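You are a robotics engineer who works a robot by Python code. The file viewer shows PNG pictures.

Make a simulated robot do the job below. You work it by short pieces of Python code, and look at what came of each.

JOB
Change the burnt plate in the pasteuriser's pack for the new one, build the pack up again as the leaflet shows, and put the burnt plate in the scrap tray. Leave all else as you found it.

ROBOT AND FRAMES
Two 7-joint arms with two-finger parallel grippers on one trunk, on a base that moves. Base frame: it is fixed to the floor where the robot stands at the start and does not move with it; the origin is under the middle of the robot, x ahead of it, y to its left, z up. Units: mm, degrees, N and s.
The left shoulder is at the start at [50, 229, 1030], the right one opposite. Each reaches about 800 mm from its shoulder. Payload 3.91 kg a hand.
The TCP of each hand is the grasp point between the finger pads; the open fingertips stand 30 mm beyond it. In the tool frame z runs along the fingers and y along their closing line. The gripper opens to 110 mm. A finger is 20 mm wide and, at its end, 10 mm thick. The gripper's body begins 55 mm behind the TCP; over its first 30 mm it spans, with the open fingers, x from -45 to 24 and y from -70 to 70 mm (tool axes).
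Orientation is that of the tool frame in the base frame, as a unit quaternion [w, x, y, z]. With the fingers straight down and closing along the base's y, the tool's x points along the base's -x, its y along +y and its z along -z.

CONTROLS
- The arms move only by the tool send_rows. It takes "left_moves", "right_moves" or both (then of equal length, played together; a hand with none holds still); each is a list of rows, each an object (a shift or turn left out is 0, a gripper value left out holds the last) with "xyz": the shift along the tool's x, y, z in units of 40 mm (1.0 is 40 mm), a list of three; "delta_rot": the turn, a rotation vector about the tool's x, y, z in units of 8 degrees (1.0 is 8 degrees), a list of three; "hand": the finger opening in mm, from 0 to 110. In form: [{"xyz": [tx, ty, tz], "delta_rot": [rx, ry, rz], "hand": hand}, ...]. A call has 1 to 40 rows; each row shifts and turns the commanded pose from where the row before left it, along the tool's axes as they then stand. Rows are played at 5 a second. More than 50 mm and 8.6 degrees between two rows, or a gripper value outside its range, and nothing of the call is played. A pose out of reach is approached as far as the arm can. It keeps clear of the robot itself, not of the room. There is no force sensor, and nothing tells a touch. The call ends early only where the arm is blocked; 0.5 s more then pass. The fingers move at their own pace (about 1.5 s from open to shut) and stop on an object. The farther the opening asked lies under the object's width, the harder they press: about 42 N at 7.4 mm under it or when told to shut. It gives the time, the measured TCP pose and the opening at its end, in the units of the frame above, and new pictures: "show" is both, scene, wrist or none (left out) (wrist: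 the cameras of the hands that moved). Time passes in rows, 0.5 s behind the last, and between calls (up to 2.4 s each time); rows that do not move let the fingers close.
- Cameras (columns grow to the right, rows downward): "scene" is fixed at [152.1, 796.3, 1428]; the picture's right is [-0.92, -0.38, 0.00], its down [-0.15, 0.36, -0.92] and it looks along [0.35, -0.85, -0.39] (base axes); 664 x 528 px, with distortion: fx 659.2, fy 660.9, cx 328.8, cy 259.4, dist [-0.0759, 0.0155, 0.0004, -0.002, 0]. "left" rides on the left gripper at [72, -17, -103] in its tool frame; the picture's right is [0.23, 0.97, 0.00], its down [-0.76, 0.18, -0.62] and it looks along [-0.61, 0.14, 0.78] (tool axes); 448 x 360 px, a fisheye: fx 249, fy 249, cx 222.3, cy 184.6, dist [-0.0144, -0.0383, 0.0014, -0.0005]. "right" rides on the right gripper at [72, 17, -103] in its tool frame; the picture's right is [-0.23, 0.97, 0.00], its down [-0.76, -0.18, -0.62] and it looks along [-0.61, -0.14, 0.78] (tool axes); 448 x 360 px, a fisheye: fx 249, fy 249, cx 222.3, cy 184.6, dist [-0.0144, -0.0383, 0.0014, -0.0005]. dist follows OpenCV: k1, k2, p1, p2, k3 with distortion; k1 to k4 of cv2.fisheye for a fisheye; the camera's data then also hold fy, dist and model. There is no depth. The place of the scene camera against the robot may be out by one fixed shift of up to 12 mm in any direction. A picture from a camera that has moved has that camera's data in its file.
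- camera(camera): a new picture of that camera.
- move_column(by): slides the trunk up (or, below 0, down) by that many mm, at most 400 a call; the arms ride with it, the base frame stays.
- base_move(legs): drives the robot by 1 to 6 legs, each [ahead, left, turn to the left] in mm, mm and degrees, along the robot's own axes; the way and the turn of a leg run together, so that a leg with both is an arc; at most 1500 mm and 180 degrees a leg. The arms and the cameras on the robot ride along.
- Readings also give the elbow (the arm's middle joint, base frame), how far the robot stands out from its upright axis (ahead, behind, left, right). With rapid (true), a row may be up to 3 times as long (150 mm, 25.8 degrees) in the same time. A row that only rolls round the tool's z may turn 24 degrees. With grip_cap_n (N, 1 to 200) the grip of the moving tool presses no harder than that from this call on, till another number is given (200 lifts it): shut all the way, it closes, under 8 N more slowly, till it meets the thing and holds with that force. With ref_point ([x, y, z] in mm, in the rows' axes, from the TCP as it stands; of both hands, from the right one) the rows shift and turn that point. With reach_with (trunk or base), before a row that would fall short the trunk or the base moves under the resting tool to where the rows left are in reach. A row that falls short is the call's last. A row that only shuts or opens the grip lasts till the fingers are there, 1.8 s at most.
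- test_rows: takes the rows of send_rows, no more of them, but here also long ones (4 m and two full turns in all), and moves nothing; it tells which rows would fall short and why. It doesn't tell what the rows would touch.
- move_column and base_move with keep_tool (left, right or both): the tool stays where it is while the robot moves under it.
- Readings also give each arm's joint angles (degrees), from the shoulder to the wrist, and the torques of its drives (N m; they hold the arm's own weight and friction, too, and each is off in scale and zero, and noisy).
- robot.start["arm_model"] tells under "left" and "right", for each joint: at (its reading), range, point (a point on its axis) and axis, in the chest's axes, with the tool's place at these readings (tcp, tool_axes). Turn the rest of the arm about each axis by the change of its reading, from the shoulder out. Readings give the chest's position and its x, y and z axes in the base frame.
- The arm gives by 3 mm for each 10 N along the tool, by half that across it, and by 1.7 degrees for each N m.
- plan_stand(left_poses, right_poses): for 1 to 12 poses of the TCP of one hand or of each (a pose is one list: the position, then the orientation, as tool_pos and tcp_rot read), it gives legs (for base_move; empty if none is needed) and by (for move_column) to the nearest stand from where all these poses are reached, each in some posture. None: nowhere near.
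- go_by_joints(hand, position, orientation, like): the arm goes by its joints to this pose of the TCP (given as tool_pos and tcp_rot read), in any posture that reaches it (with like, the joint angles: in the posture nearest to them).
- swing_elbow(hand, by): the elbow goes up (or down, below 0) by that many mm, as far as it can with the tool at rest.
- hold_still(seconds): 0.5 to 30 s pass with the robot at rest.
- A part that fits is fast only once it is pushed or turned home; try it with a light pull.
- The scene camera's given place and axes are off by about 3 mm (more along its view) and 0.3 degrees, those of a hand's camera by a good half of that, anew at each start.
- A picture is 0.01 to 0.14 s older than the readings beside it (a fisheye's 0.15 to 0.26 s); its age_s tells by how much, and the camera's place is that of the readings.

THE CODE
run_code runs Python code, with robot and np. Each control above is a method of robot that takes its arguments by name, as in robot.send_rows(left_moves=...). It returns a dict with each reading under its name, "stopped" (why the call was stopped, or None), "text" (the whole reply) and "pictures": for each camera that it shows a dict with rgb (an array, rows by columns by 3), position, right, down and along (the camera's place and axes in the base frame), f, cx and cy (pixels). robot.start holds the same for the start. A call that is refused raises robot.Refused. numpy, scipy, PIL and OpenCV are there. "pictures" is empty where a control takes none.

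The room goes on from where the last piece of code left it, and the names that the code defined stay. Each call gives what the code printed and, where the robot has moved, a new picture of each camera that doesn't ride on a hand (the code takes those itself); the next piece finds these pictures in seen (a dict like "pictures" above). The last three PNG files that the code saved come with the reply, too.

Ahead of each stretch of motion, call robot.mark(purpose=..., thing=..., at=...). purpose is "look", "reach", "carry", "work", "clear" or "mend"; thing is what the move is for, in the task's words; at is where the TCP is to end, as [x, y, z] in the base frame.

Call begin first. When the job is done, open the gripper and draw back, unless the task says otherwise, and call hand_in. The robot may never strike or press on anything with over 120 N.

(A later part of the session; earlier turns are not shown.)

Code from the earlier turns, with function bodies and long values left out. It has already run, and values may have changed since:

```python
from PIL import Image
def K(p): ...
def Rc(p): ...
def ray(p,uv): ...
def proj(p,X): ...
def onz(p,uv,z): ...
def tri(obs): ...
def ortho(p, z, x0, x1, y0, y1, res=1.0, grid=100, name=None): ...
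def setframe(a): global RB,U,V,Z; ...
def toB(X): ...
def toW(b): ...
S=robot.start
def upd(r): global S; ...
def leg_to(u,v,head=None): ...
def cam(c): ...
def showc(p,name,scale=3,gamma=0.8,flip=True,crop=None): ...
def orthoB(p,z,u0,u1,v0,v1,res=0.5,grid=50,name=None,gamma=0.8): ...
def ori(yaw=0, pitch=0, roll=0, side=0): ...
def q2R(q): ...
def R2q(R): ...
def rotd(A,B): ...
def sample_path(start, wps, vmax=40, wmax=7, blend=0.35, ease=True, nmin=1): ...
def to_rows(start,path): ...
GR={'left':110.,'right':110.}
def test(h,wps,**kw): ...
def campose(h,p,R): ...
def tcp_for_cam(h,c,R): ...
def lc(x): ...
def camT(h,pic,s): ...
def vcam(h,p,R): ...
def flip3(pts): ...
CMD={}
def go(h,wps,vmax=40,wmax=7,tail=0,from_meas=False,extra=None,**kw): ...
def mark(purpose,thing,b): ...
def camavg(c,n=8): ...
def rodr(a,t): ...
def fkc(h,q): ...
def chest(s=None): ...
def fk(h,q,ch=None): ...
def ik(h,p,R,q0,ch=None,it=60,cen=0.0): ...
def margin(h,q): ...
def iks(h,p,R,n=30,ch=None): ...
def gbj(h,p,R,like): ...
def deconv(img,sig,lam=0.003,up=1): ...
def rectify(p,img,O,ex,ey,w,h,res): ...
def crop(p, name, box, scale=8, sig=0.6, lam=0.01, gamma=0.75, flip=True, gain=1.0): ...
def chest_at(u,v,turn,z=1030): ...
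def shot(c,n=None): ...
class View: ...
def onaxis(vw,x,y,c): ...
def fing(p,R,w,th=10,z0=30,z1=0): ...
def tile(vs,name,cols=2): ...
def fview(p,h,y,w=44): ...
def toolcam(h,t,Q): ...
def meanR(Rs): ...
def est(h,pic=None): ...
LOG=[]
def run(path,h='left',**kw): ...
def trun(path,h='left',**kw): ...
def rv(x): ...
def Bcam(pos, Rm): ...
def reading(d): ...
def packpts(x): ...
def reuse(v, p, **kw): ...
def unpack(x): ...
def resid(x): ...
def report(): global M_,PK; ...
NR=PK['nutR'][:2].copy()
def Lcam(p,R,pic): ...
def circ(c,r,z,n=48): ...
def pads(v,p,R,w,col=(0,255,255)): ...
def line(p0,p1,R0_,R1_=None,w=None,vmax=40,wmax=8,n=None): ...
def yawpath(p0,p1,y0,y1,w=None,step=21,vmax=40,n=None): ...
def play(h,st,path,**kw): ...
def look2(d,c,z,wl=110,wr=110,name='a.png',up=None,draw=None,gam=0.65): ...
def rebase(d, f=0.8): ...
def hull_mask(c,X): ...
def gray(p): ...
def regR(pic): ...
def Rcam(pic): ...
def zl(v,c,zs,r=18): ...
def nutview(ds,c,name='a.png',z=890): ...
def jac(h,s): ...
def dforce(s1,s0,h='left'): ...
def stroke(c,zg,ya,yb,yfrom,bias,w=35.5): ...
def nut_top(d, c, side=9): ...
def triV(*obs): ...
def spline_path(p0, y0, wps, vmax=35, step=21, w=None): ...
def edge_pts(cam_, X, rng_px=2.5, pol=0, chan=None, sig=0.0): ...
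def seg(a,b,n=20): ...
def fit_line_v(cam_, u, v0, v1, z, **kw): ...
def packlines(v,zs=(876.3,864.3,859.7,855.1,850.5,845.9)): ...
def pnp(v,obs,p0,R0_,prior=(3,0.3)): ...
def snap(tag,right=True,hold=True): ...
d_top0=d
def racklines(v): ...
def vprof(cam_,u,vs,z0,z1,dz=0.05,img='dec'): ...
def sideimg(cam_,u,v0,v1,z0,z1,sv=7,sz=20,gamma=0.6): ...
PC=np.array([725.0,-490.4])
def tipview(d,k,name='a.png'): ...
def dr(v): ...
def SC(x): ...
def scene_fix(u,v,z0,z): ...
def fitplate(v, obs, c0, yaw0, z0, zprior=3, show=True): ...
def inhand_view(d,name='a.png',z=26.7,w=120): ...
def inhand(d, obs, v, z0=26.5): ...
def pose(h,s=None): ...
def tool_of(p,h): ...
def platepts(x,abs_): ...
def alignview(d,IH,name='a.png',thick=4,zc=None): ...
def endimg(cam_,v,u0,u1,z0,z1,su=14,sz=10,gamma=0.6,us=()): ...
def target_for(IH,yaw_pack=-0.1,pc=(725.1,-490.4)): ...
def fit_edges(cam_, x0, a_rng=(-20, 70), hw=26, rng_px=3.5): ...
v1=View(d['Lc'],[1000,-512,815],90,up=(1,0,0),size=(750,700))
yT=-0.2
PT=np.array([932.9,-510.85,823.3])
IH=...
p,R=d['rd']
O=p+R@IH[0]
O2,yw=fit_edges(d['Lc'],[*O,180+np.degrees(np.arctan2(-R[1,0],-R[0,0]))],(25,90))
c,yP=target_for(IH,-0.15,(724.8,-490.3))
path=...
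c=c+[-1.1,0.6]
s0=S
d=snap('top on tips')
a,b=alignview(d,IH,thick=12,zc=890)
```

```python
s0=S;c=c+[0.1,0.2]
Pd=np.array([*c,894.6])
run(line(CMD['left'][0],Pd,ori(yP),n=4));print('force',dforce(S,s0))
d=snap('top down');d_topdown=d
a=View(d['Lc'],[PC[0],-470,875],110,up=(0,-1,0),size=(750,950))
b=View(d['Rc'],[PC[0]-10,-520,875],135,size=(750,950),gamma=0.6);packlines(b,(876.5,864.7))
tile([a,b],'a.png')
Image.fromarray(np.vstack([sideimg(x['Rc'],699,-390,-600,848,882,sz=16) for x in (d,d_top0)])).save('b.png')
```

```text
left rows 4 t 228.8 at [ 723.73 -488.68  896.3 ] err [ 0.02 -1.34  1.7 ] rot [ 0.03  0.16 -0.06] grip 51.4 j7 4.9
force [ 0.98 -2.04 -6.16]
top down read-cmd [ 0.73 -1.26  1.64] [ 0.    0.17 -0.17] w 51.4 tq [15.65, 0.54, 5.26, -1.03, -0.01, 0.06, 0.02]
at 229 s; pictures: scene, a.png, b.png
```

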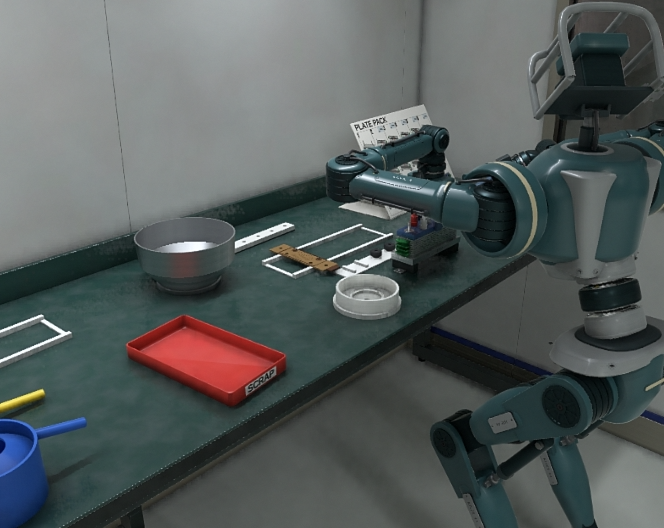

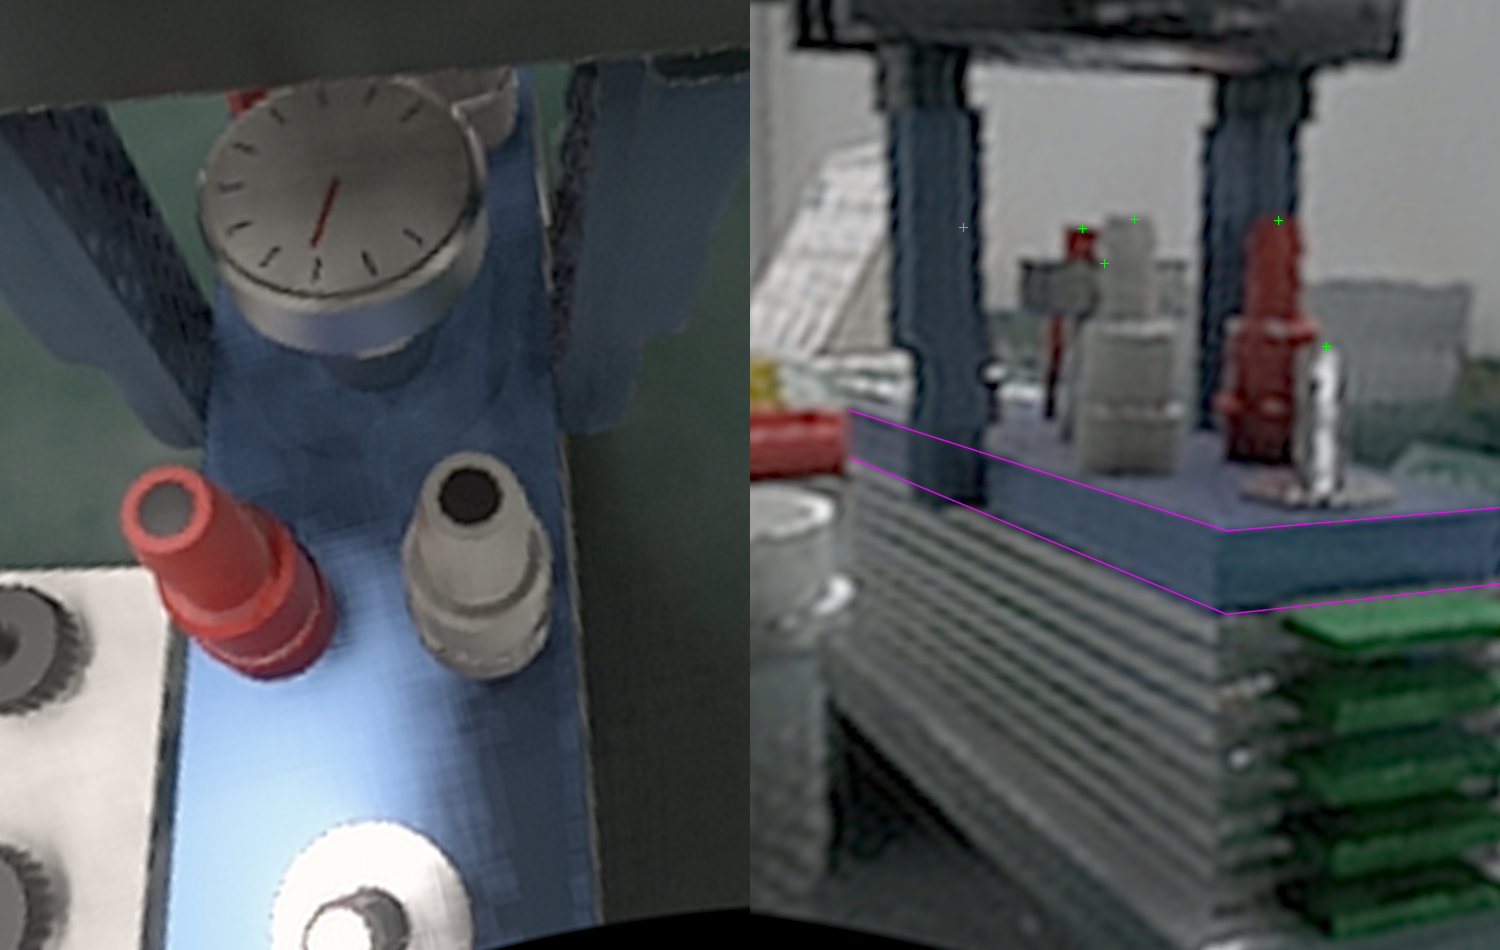

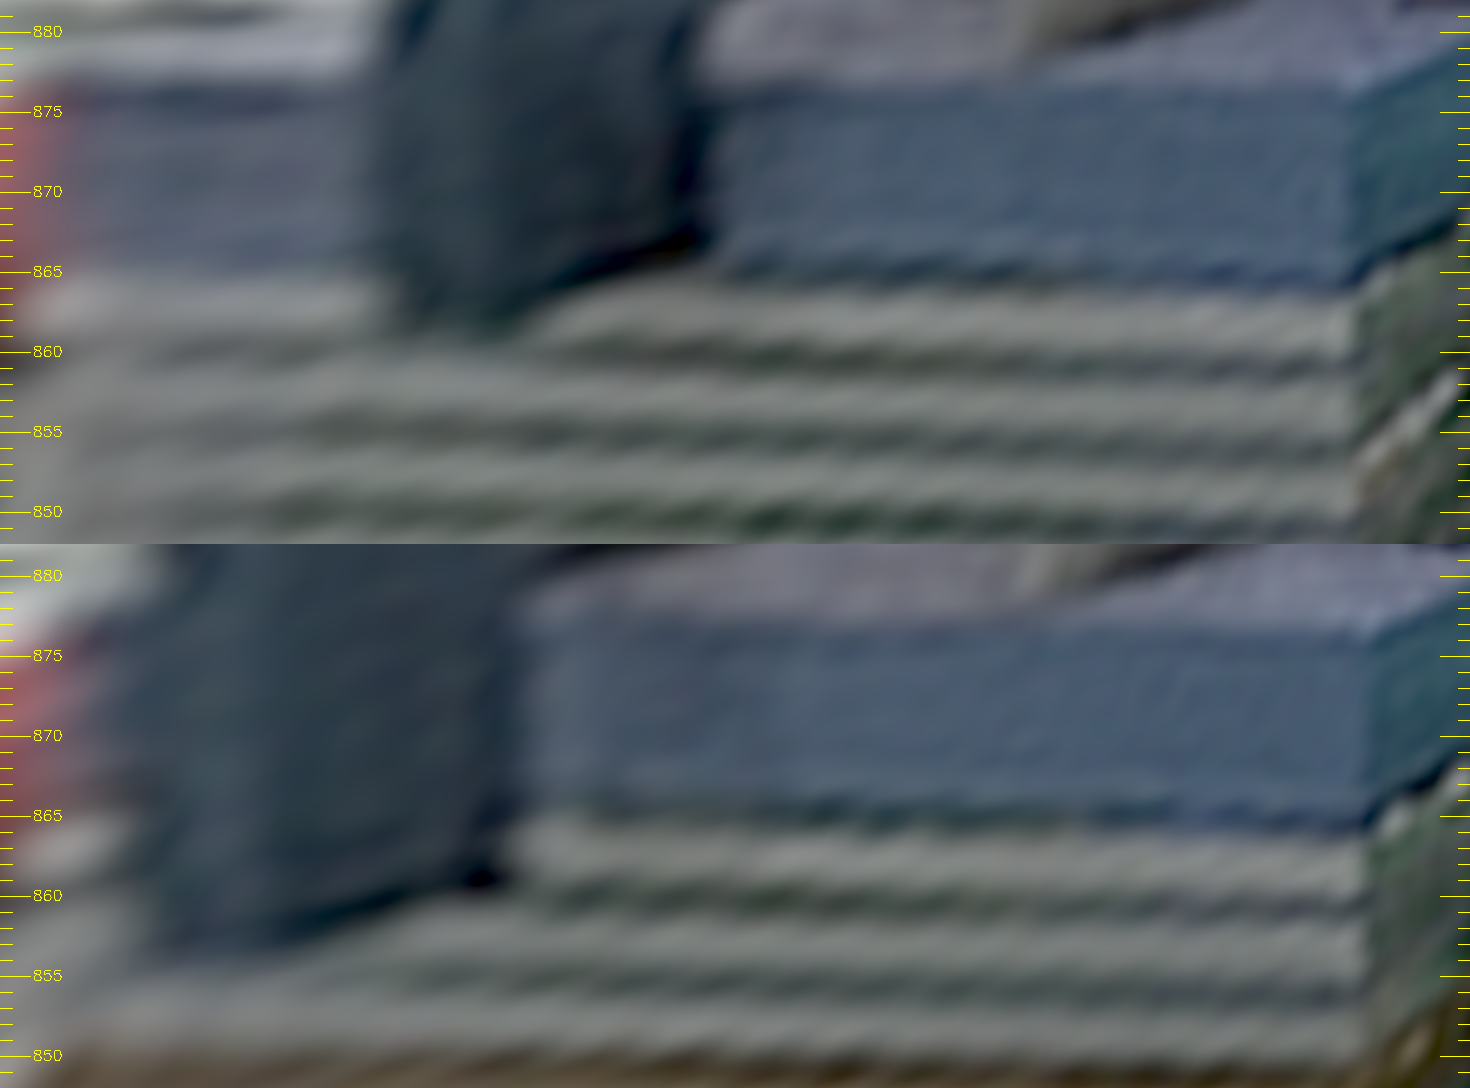

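```python
import inspect
d=snap('t0',hold=False)
from PIL import Image
print(d.keys())
def sv(c,name,s=2):
    im=Image.fromarray(np.asarray(c['rgb']).astype(np.uint8)); im.resize((im.width*s,im.height*s),Image.BICUBIC).save(name)
sv(d['Lc'],'a.png',3); sv(d['Rc'],'b.png',3)
sc=robot.camera(camera='scene')['pictures']['scene']; sv(sc,'c.png',2)
print(d['rd'][0], CMD['left'][0], GR)
```

```text
t0 read-cmd [ 0.73 -1.26  1.64] [ 0.    0.17 -0.17] w 51.4 tq [15.65, 0.54, 5.26, -1.03, -0.01, 0.06, 0.02]
dict_keys(['tag', 'L', 'S', 'cmd', 'w', 'rd', 'R', 'Rc', 'Lc'])
[ 724.44 -488.6   896.24] [ 723.71 -487.34  894.6 ] {'left': 0, 'right': 0.0}
at 229 s; pictures: a.png, b.png, c.png
```

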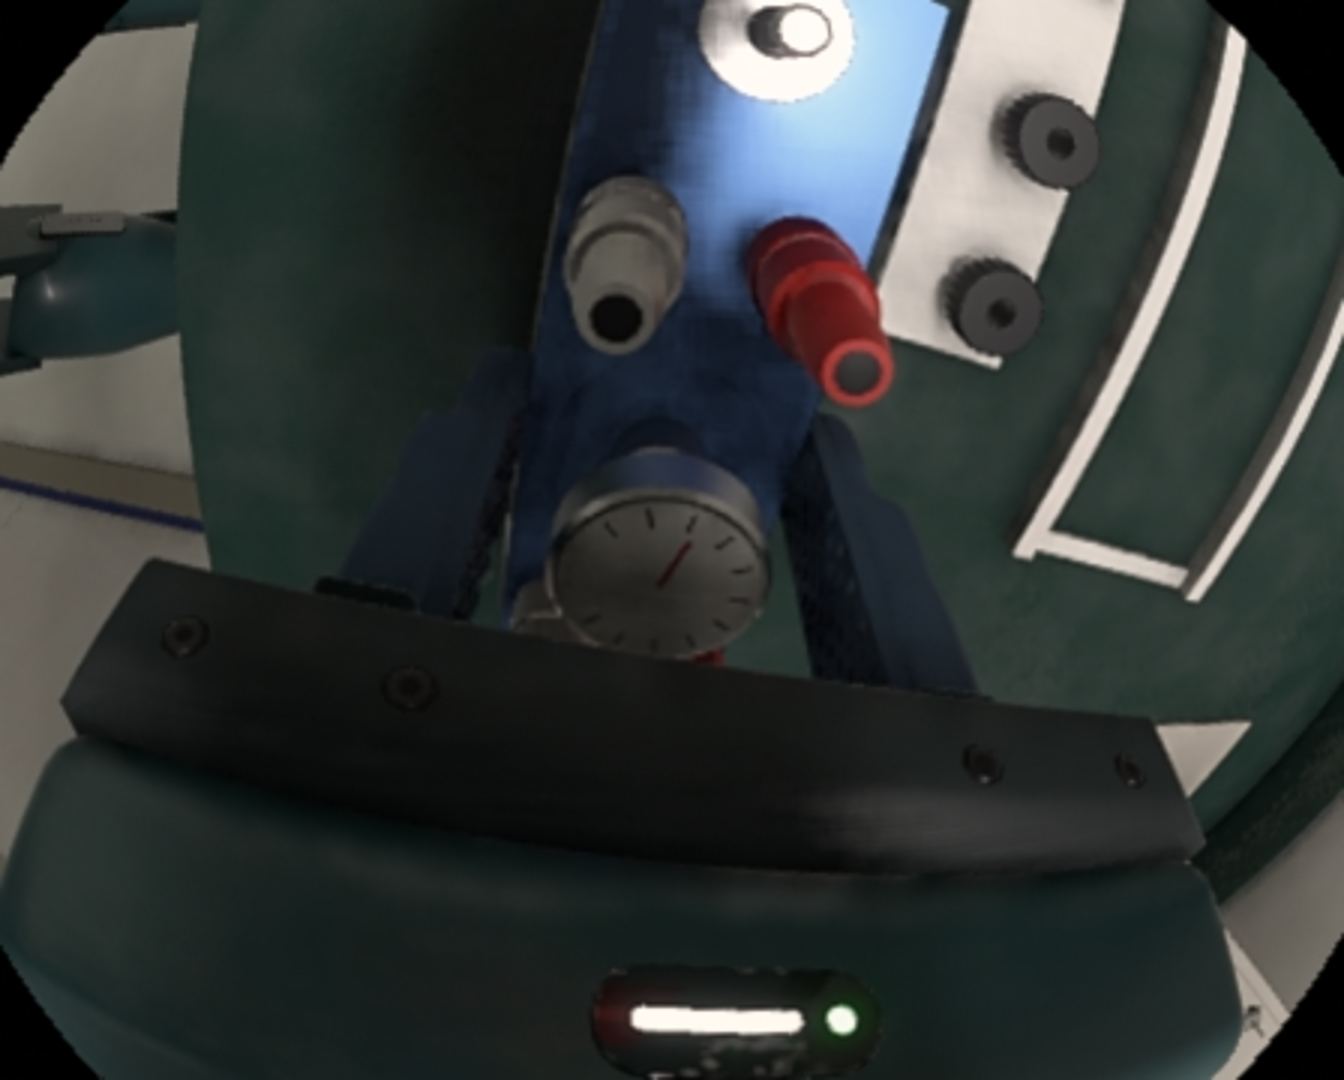

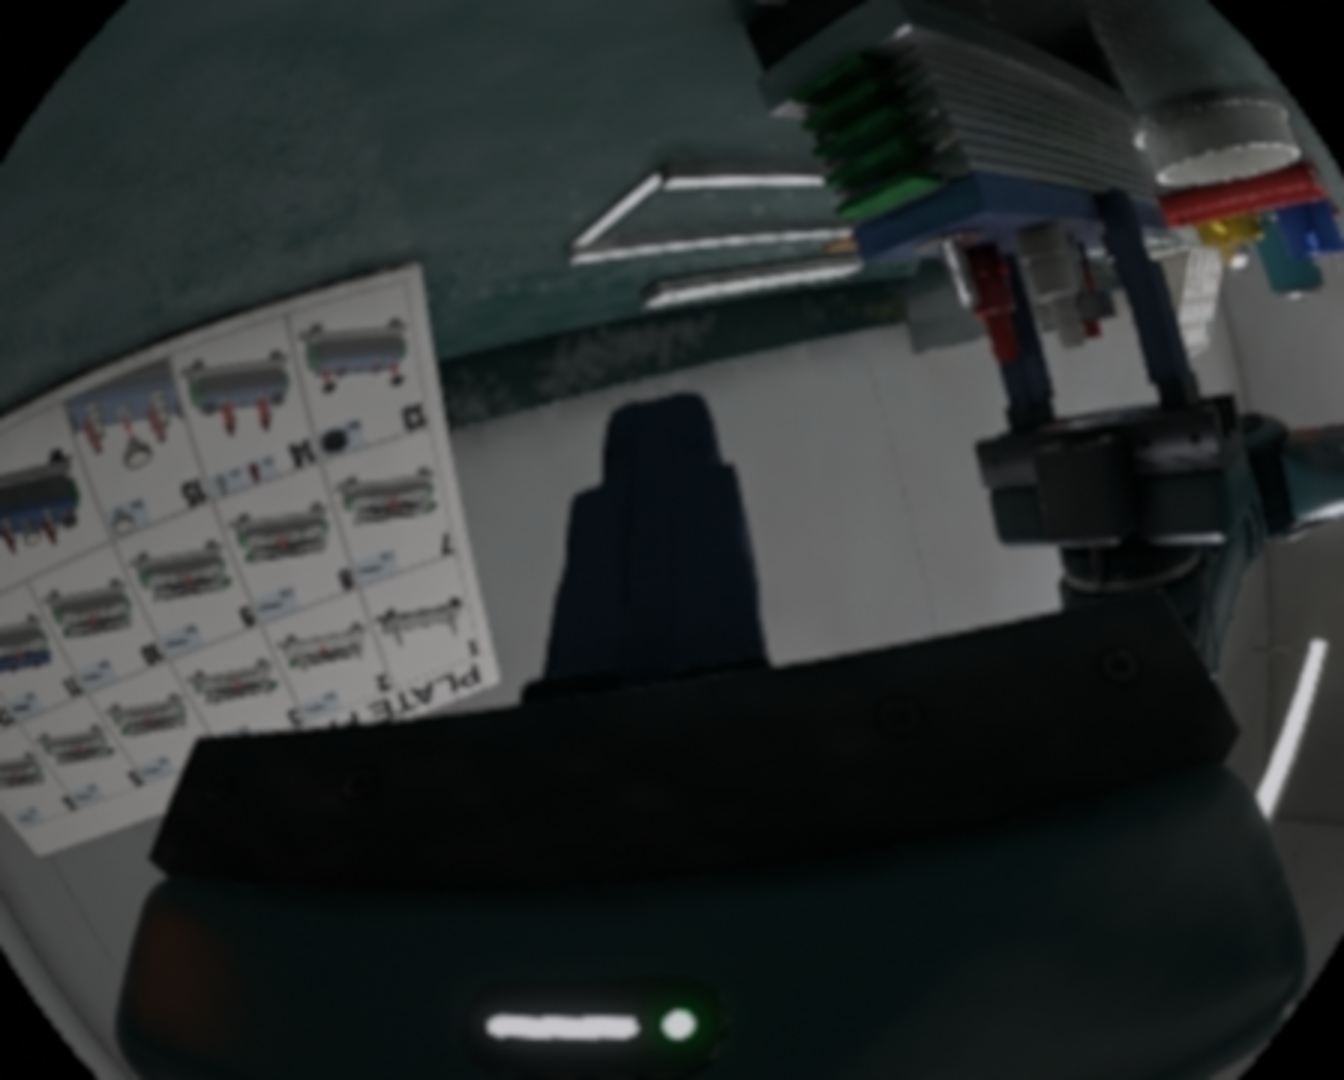

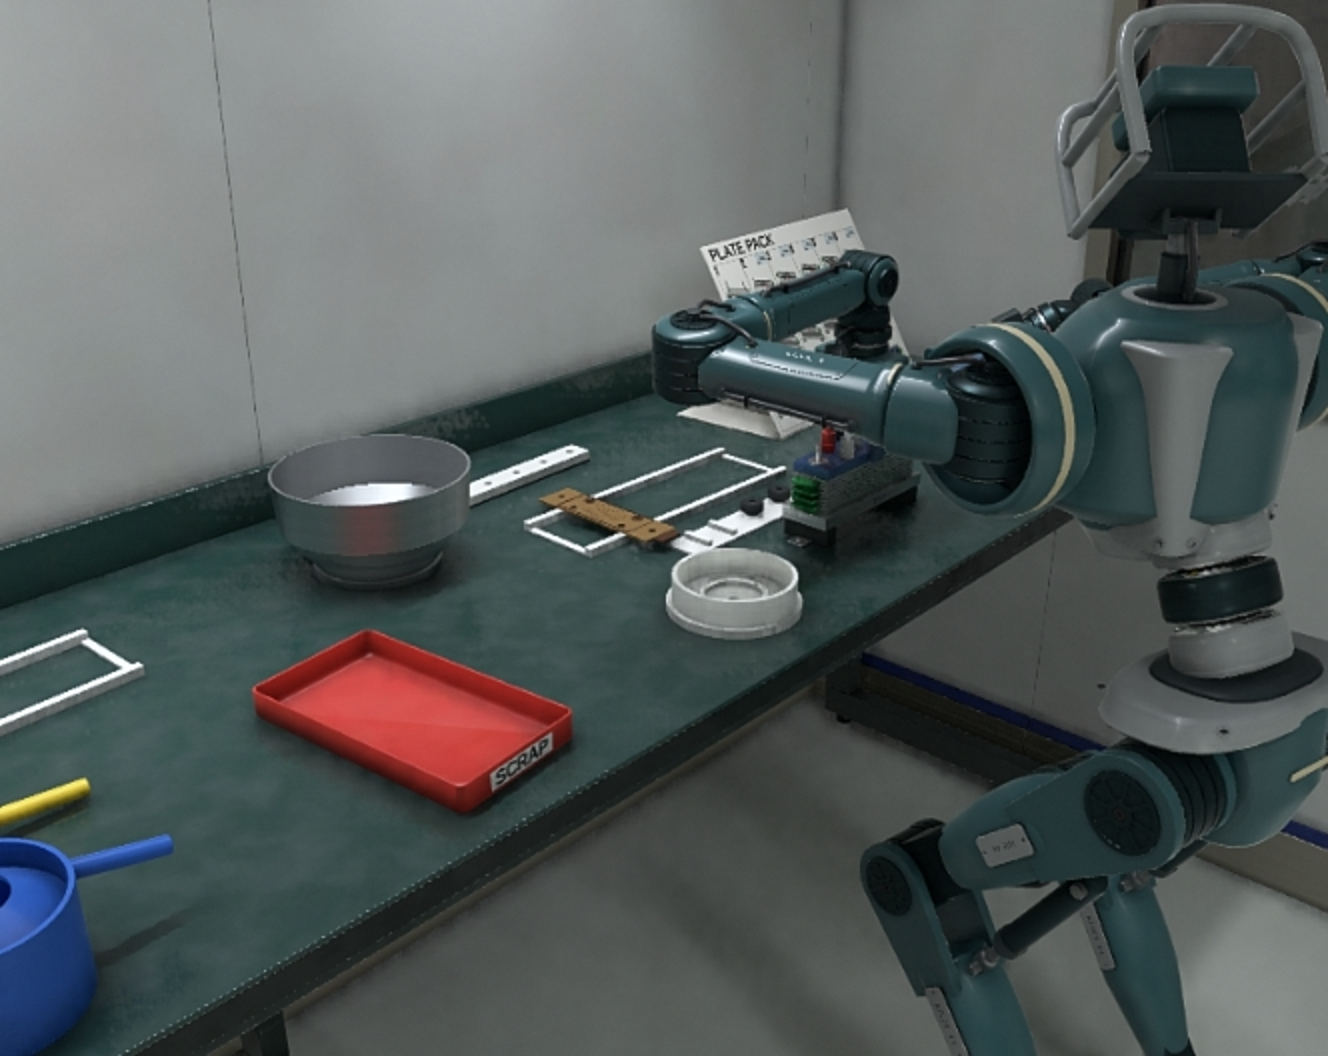

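```python
for uv in [(1061/3-0.33,143/3-0.33),(1001/3-0.33,313/3-0.33)]:
    print(toB(onz(d['Lc'],np.array(uv),799.5)))
print('rod', toB(onz(d['Lc'],np.array((803/3-.33,30/3-.33)),900.5)))
v=View(d['Lc'],[818,-433,799.5],120,up=[1,0,0],size=(1000,800),gamma=0.6)
v.line(circ((818.3,-461.3),14.1,799.5),(255,255,0));v.line(circ((818,-404.7),14.1,799.5),(255,255,0));v.save('a.png')
```

```text
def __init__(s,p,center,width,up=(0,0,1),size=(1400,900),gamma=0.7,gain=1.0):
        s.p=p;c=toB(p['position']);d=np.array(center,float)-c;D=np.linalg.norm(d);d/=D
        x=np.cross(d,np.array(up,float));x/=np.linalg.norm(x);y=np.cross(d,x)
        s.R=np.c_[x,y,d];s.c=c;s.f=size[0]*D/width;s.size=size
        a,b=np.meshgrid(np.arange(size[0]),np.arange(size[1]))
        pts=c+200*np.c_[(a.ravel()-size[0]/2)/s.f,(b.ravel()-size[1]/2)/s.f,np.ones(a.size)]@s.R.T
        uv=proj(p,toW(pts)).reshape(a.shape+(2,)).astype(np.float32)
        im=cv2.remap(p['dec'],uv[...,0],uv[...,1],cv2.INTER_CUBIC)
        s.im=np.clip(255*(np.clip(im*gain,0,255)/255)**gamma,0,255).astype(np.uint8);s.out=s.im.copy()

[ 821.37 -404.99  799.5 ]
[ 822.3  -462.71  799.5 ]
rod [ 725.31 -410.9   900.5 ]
at 229 s; pictures: a.png
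```

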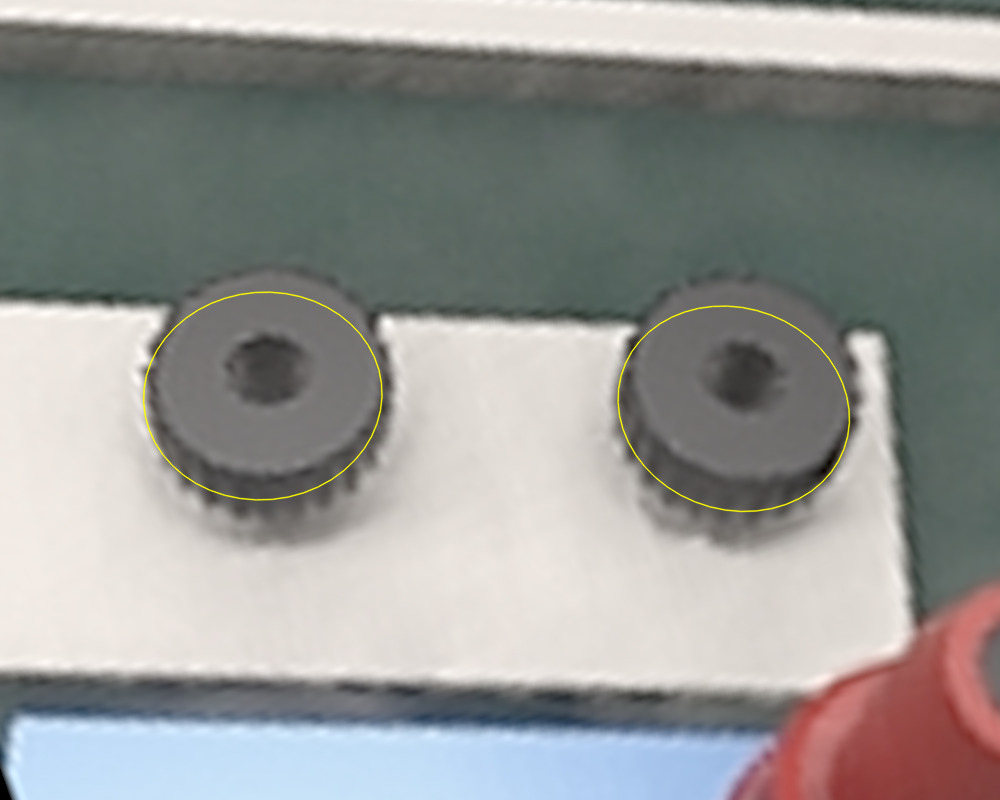

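```python
P0=Pd+[0,0,1.3]
A1=np.array([820.5,-462.2,862.])
pth=spline_path(P0,yP,[((723.9,-487.6,953),yP,28),((775,-474,964),-135),((820.5,-462.2,930),-180),(A1,-180,30)],step=15)
k=next(i for i,x in enumerate(pth) if x[0][2]>952); pth[k+1]=(pth[k+1][0],pth[k+1][1],44)
print(trun([(P0,ori(yP),64)]+pth,rapid=True)[:600])
for x in pth: print(np.round(x[0],1),x[2])
```

```text
every row is in reach
[ 723.8 -487.4  909.2] None
[ 723.8 -487.5  935.9] None
[ 729.8 -486.   954.3] None
[ 746.1 -481.7  957.8] 44
[ 762.4 -477.3  961.3] None
[ 778.3 -473.1  961.5] None
[ 792.8 -469.4  950.7] None
[ 807.2 -465.6  939.9] None
[ 820.5 -462.2  927.7] None
[ 820.5 -462.2  899.1] None
[ 820.5 -462.2  870.6] None
[ 820.5 -462.2  862. ] None
at 229 s; pictures: scene
```

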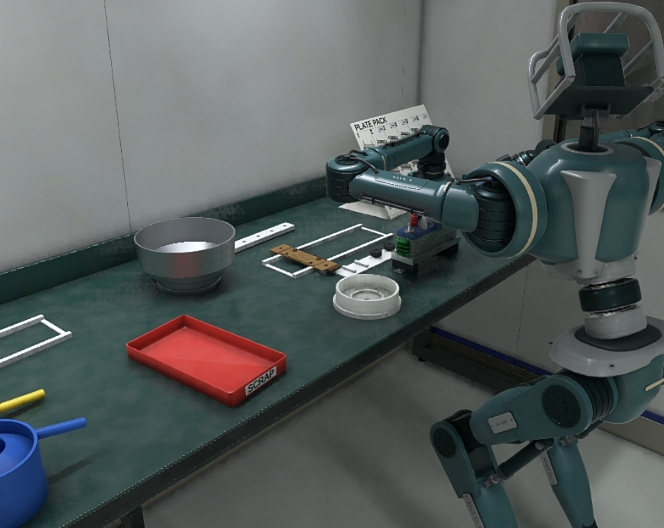

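```python
mark('clear','top plate',[723.9,-487.6,955])
run([(P0,ori(yP),64)])
if not S['stopped']:
    mark('reach','right nut',[820.5,-462.2,820])
    pth=spline_path(P0,yP,[((723.9,-487.6,956),yP,28),((775,-474,966),-135),((820.5,-462.2,930),-180),(A1,-180,30)],step=8.2)
    k=next(i for i,x in enumerate(pth) if x[0][2]>954); pth[k+1]=(pth[k+1][0],pth[k+1][1],42)
    run(pth)
    d=snap('n1a')
    def dr1(v):
        v.line(circ((820.5,-462.2),14.1,799.5),(255,255,0));pads(v,np.array([*d['rd'][0][:2],820]),d['rd'][1],d['w'])
    look2(d,(820.5,-462.2),799.5,wl=90,draw=None)
    a=View(d['Lc'],[820.5,-462.2,799.5],90,up=-d['rd'][1][:,0],size=(900,900),gamma=0.6);dr1(a);a.save('a.png')
    sideimg(d) if False else None
    b=View(d['Rc'],[725,-540,870],150,size=(1200,900),gamma=0.55);b.save('b.png')
```

```text
left rows 1 t 230.0 at [ 723.82 -488.64  896.2 ] err [ 0.11 -1.3   0.3 ] rot [ 0.03  0.16 -0.16] grip 63.6 j7 5.0
left rows 17 t 233.9 at [ 819.72 -462.48  861.  ] err [-0.78 -0.28 -1.  ] rot [ 0.21 -0.15  0.11] grip 41.4 j7 -104.2
n1a read-cmd [ 0.4  -1.11 -0.46] [ 0.3  -0.12 -0.  ] w 41.4 tq [16.89, 0.22, 5.31, 0.0, -0.05, 0.08, -0.06]
at 234 s; pictures: scene, a.png, b.png
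```

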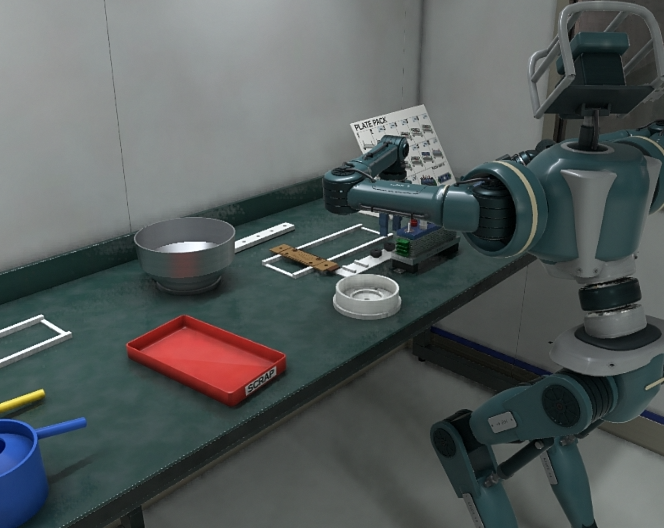

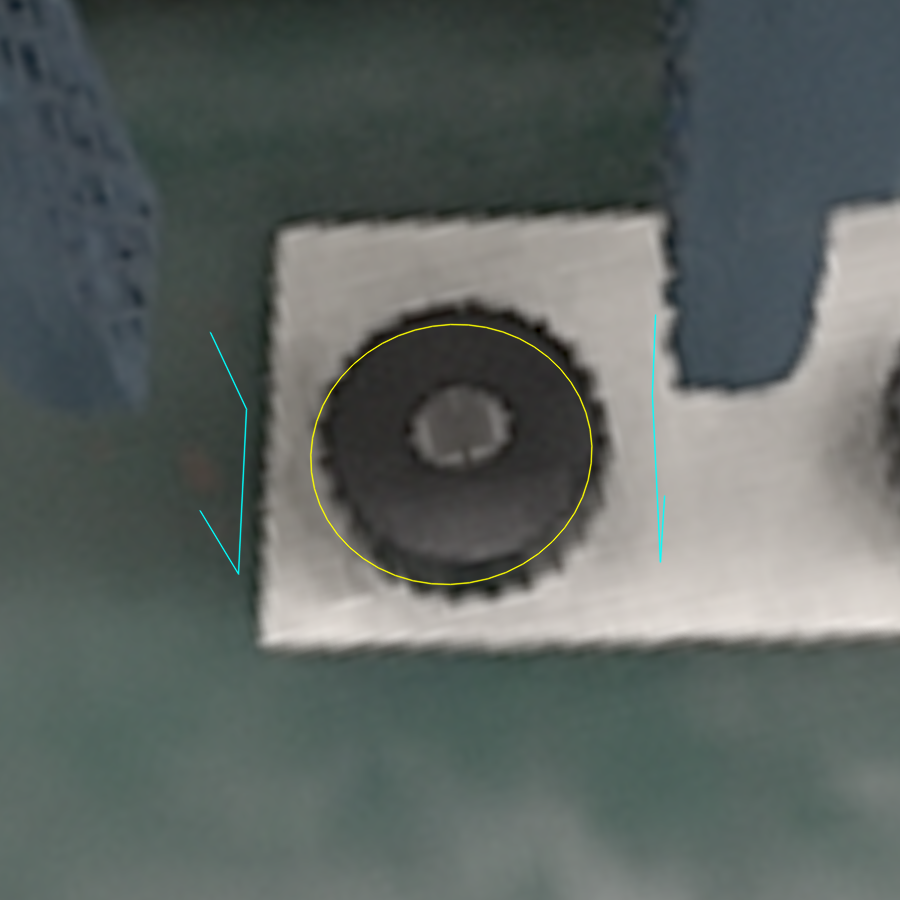

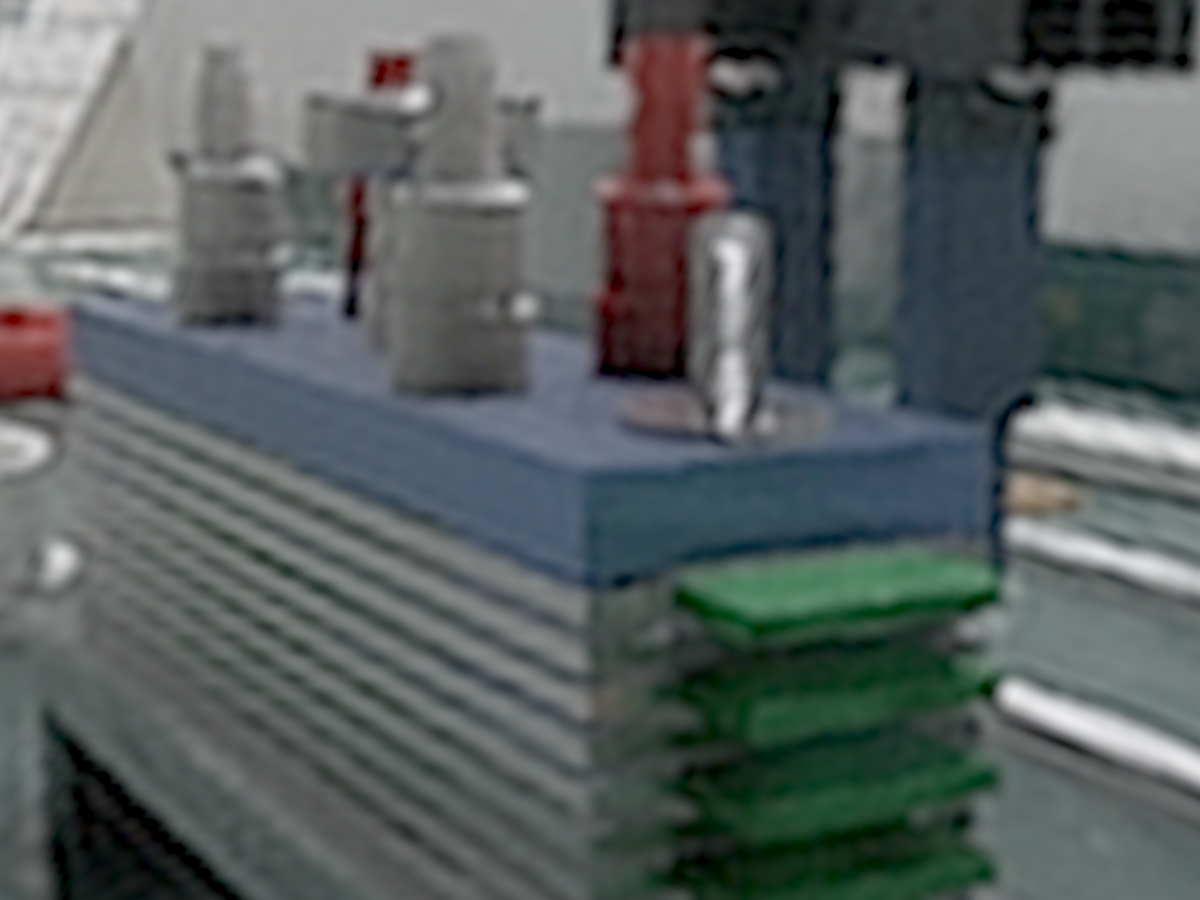

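```python
print(a.z(461,425,799.5))
d0=[x for x in LOG if x['tag']=='t0'][-1]
v0=View(d0['Lc'],[818,-433,799.5],120,up=[1,0,0],size=(1000,800),gamma=0.6)
print(v0.z(745,376,799.5), v0.z(267,369,799.5))
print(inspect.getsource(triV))
print(triV([(a,(461,425)),(v0,(745,376))]) if True else '')
```

```text
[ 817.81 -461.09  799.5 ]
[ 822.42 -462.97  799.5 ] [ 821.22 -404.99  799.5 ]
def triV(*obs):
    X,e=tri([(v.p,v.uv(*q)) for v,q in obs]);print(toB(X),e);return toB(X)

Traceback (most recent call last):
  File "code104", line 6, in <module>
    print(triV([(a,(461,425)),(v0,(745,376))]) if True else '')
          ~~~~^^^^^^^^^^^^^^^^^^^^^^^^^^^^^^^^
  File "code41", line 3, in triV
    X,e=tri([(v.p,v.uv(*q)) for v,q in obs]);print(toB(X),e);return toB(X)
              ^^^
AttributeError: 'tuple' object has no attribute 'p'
at 234 s; pictures: none, as the robot has not moved
```

```python
X=triV((a,(461,425)),(v0,(745,376)))
```

```text
[ 819.78 -461.33  804.23] [array([0.8, 0.3]), array([ 0.3, -0.6])]
at 234 s; pictures: none, as the robot has not moved
```

```python
X=triV((a,(261,646)),(v0,(886,335)))
print([ (i,x['tag'],np.round(x['rd'][0],1),x['w']) for i,x in enumerate(LOG)])
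```

```text
[ 836.41 -483.89  787.  ] [array([1.2, 0.5]), array([ 0.4, -0.9])]
Traceback (most recent call last):
  File "code106", line 2, in <module>
    print([ (i,x['tag'],np.round(x['rd'][0],1),x['w']) for i,x in enumerate(LOG)])
                                 ~^^^^^^
KeyError: 'rd'
at 234 s; pictures: none, as the robot has not moved
```

```python
for i,x in enumerate(LOG):
    if 'rd' in x: print(i,x['tag'],np.round(x['rd'][0],1),x.get('w'))
```

```text
0 start [ 702.7 -534.  1004.6] 110.2
1 hoverR-90 [ 722.6 -573.7  966.9] 60.1
2 hoverR-255 [ 721.5 -573.8  966.7] 36.4
4 at nutR [ 725.3 -571.1  913.3] 36.4
5 gripped [ 724.7 -570.1  912.5] 28.1
6 turned 320 [ 723.5 -569.7  914.5] 28.1
7 pull [ 723.5 -569.8  914.5] 28.1
8 stroke2 [ 725.  -569.   915.2] 28.1
9 strokeR3 [ 724.3 -570.2  915.9] 28.0
10 strokeR4 [ 724.4 -570.7  917.4] 28.2
11 strokeR5 [ 725.1 -569.9  922.1] 28.4
12 nutR above rest [ 818.8 -461.2  828.8] 28.4
13 nutR down [ 818.6 -461.4  820.4] 28.4
14 nutR released [ 818.6 -461.8  817.7] 40.6
15 above nutL [ 725.8 -408.3  936. ] 35.2
16 gripL [ 723.7 -411.   912.4] 28.2
17 strokeL1 [ 724.9 -410.3  913.6] 28.2
18 strokeL2 [ 722.9 -410.1  914.7] 28.2
19 strokeL3 [ 723.8 -411.2  915.9] 28.1
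20 strokeL4 [ 724.3 -411.   917.2] 28.0
21 strokeL5 [ 725.5 -410.   921.5] 28.0
22 nutL down [ 818.2 -404.7  820.1] 28.0
23 above top plate [ 725.8 -489.1  948.2] 70.1
24 at top plate [ 725.2 -490.9  895.7] 70.1
25 at top plate settled [ 725.1 -490.8  895.9] 70.1
26 top plate +7 [ 725.8 -489.6  902.9] 51.5
27 top plate above rack [ 935.3 -511.2  832.7] 51.5
28 top plate on rack [ 935.7 -512.   823. ] 51.5
29 top plate released [ 934.2 -510.5  824.1] 63.5
30 above P9 [ 724.  -486.7  906.9] 63.5
31 at P9 [ 725.2 -486.1  888.9] 63.5
32 grip P9 [ 726.3 -487.   889.6] 51.3
33 P9 +8 [ 726.7 -486.   897.1] 51.3
34 at P7 [ 725.2 -486.5  881.7] 60.4
35 grip P7 [ 725.2 -486.5  881.8] 51.4
36 P7 +8 [ 726.2 -485.9  888.3] 51.4
37 block on rack [ 933.3 -350.5  823.7] 51.4
38 block released [ 933.8 -350.4  821.5] 62.2
39 at P6 [ 725.2 -486.   876.8] 62.2
40 grip P6 [ 724.5 -486.1  878.6] 51.0
41 P6 +8 [ 726.6 -485.3  886.4] 51.0
42 grip P6 b [ 725.7 -485.4  875.8] 51.0
43 P6 +8 b [ 725.6 -486.4  883.9] 51.0
44 burnt on rack [ 932.7 -262.7  822.9] 51.0
45 burnt released [ 932.3 -262.   820.3] 64.0
46 above new [1065.5  350.1  861.2] 64.0
47 at new [1067.5  349.2  822.6] 64.0
48 new lifted [1068.4  348.8  847.3] 51.1
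49 new above rods [ 725.5 -485.5  936. ] 51.1
50 new on tips [ 724.9 -485.9  923.8] 51.1
51 new down [ 724.7 -485.3  876.1] 51.1
52 above block [ 932.7 -351.6  843.1] 62.1
53 at block [ 933.1 -351.   823.7] 62.1
54 block lifted [ 934.4 -350.4  848.4] 51.6
55 block above rods [ 726.  -485.9  934.6] 51.6
56 block on tips [ 725.9 -485.8  923.8] 51.6
57 block down [ 725.4 -484.9  881.5] 51.6
58 above top plate 2 [ 932.5 -510.1  857.2] 64.4
59 top lifted [ 934.4 -512.4  847.3] 51.4
60 top above rods [ 726.7 -489.   938.1] 51.4
61 top on tips [ 725.2 -489.1  911.2] 51.4
62 top down [ 724.4 -488.6  896.2] 51.4
63 t0 [ 724.4 -488.6  896.2] 51.4
64 n1a [ 820.9 -463.3  861.5] 41.4
at 234 s; pictures: none, as the robot has not moved
```

```python
G1=np.array([818.3,-460.4,821.0])
run(line(A1,G1,ori(-180),vmax=22)+[(G1,ori(-180),None),(G1,ori(-180),0)])
dg=snap('nutR grip',right=False)
def nuthand(dd,wd=60,z=20.5):
    p,R=dd['rd'];v=View(dd['Lc'] if 'Lc' in dd else Lcam(*dd['rd'],dd['L']),p+R@np.array([0,0,z]),wd,up=-R[:,0],size=(700,700),gamma=0.55)
    t=np.linspace(0,2*np.pi,49)
    for r in (14.1,4.75): v.line(p+(R@np.c_[r*np.cos(t),r*np.sin(t),np.full(49,z)].T).T)
    return v
tile([nuthand(dg),nuthand(LOG[13]),nuthand(LOG[11]),nuthand(LOG[5])],'a.png',2)
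```

```text
left rows 6 t 236.3 at [ 819.9  -461.23  821.  ] err [ 1.6  -0.83  0.  ] rot [ 0.21 -0.15 -0.01] grip 28.3 j7 -104.1
nutR grip read-cmd [ 0.96 -2.37  0.07] [ 0.24 -0.13 -0.04] w 28.3 tq [15.97, 0.15, 5.06, 0.03, 0.05, 0.06, -0.09]
at 237 s; pictures: scene, a.png
```

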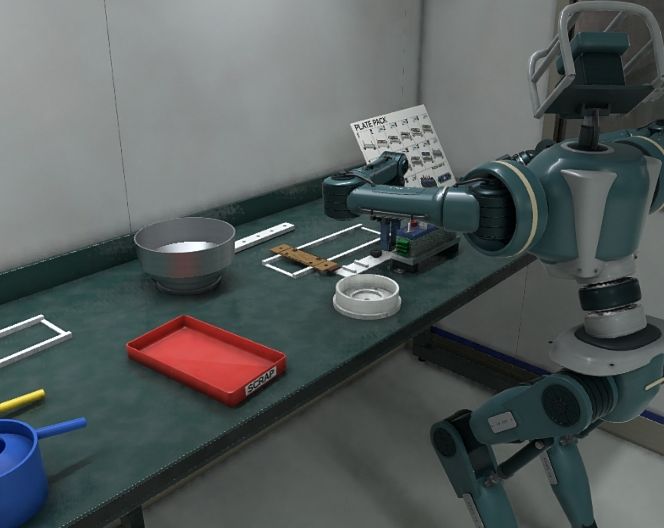

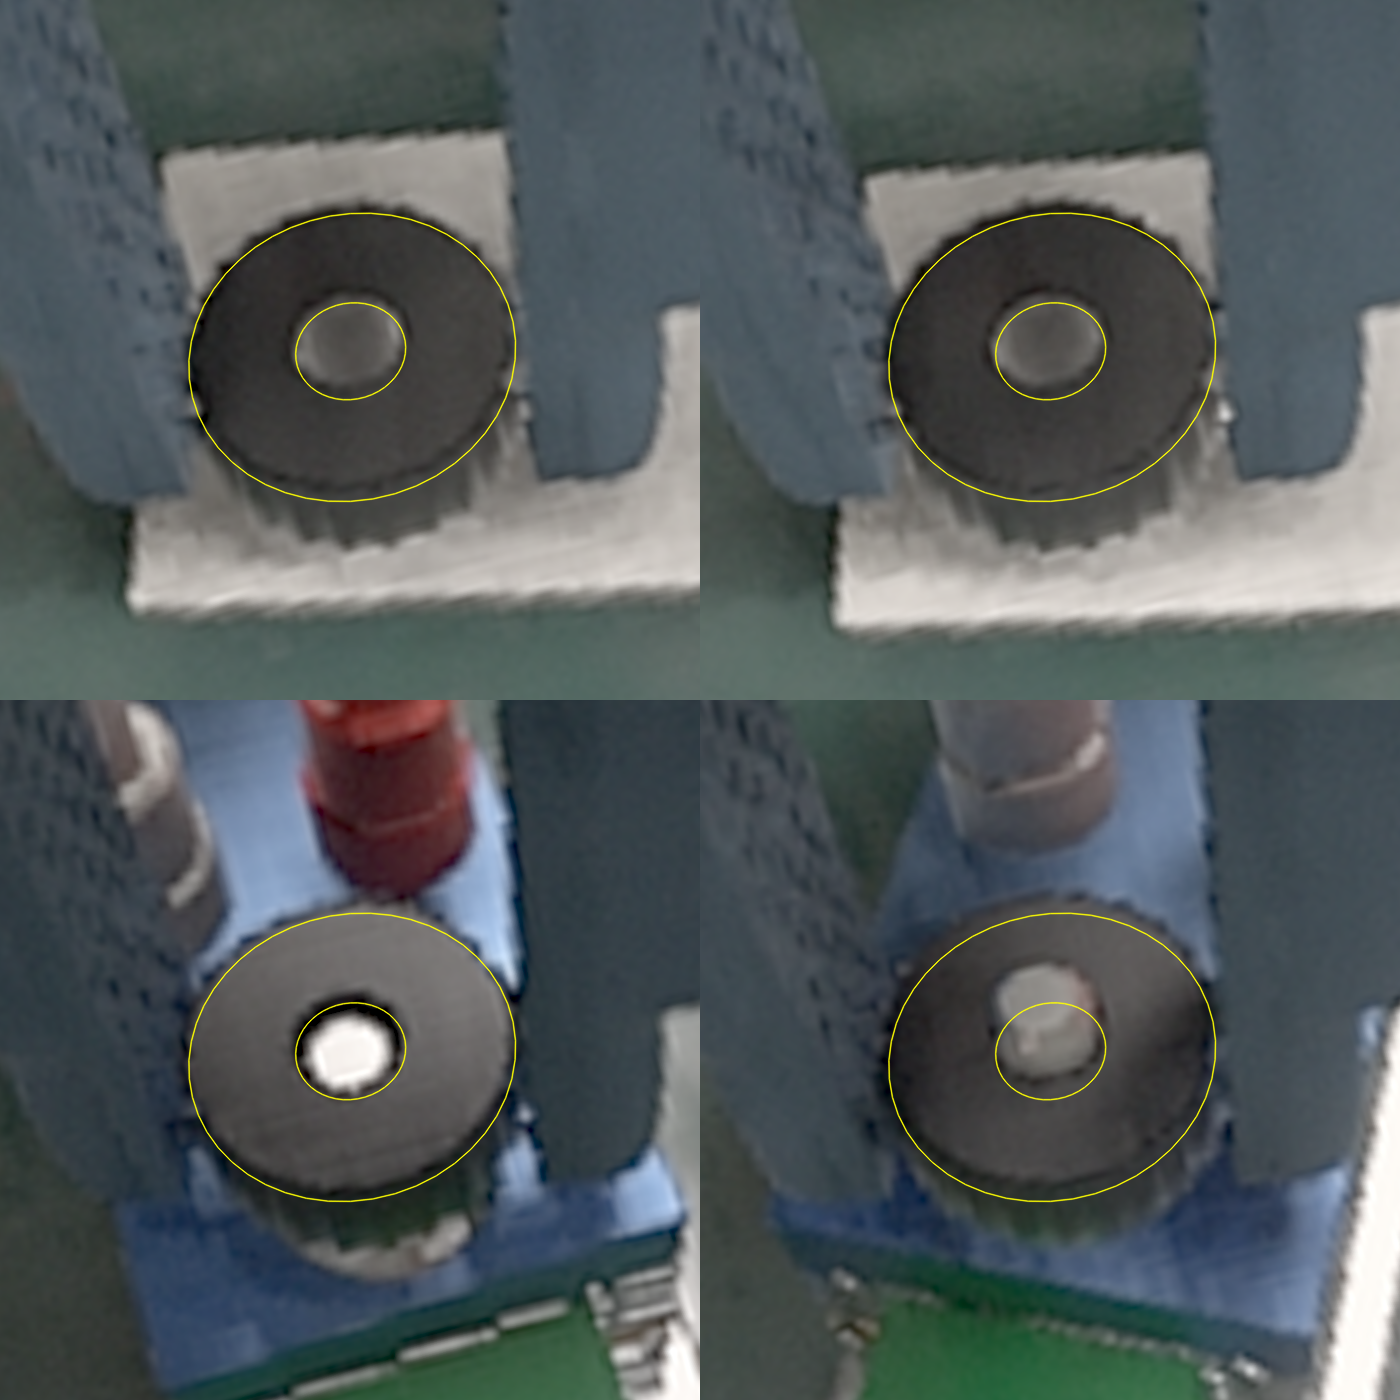

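```python
yR0,yR1=69,-263
off=np.array([0.4,-0.8,0])   # reading minus command near the pack
H1=np.array([NR[0],NR[1],946.])-off
pth=spline_path(G1,-180,[((818.3,-460.4,885),-180,28),((806,-495,958),-110),((765,-555,967),-15),((H1[0],H1[1],964),50),(H1,yR0,12)],step=18)
print(len(pth));print(trun(pth+yawpath(H1,H1-[0,0,28],yR0,yR0,n=2)+yawpath(H1-[0,0,28],H1-[0,0,28],yR0,yR1,step=23),rapid=True)[:800])
for x in pth: print(np.round(x[0],1))
print(pose('right'))
```

```text
18
every row is in reach
[ 818.3 -460.4  834.8]
[ 818.3 -460.4  862.4]
[ 817.7 -462.   888.4]
[ 814.6 -470.8  906.9]
[ 811.5 -479.5  925.4]
[ 808.4 -488.3  943.9]
[ 804.2 -497.7  958.4]
[ 796.5 -508.9  960.1]
[ 788.9 -520.1  961.8]
[ 781.2 -531.3  963.4]
[ 773.5 -542.5  965.1]
[ 765.9 -553.7  966.8]
[ 755.2 -558.4  966.3]
[ 744.1 -562.3  965.5]
[ 733.  -566.2  964.6]
[ 724.4 -569.3  961.4]
[ 724.4 -569.3  949.5]
[ 724.4 -569.3  946. ]
(array([ 705.12, -708.87,  929.  ]), array([[-0.42, -0.62,  0.66],
       [-0.24,  0.78,  0.59],
       [-0.88,  0.09, -0.47]]))
at 237 s; pictures: scene
```

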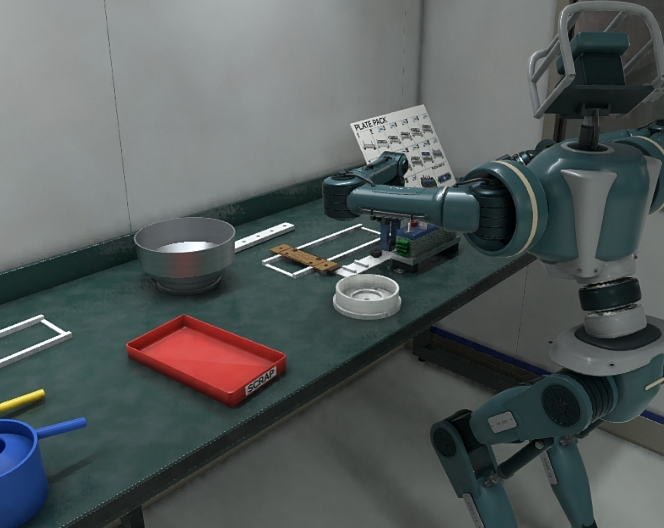

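```python
mark('carry','right nut',[NR[0],NR[1],918.5])
run(pth,rapid=True)
d=snap('nutR above rod')
def alignnut(d,c,name='a.png'):
    p,R=d['rd']
    a=View(d['Lc'],[*c,895],100,up=-R[:,0],size=(750,750),gamma=0.6);b=View(d['Rc'],[*c,905],70,size=(750,750),gamma=0.55)
    for v in (a,b):
        v.line(circ(c,4,900.5),(255,0,255));v.line(circ(c,14,878),(255,0,255))
        v.line([(PC[0]+su*26,PC[1]+sv_*95.5,876.5) for su,sv_ in ((-1,-1),(1,-1),(1,1),(-1,1))],(0,255,0),closed=True)
        t=np.linspace(0,2*np.pi,49)
        for r,z in ((14.1,20),(14.1,31)): v.line(p+(R@np.c_[r*np.cos(t),r*np.sin(t),np.full(49,z)].T).T)
    tile([a,b,a.im,b.im],name,2);return a,b
a,b=alignnut(d,NR)
```

```text
left rows 18 t 240.8 at [ 723.86 -570.78  945.6 ] err [-0.56 -1.52 -0.4 ] rot [-0.1  -0.05  0.08] grip 28.3 j7 162.6
nutR above rod read-cmd [ 0.07 -1.82  0.18] [-0.02 -0.18  0.14] w 28.3 tq [16.05, 1.43, 5.21, -2.21, -0.02, 0.04, -0.06]
at 241 s; pictures: scene, a.png
```

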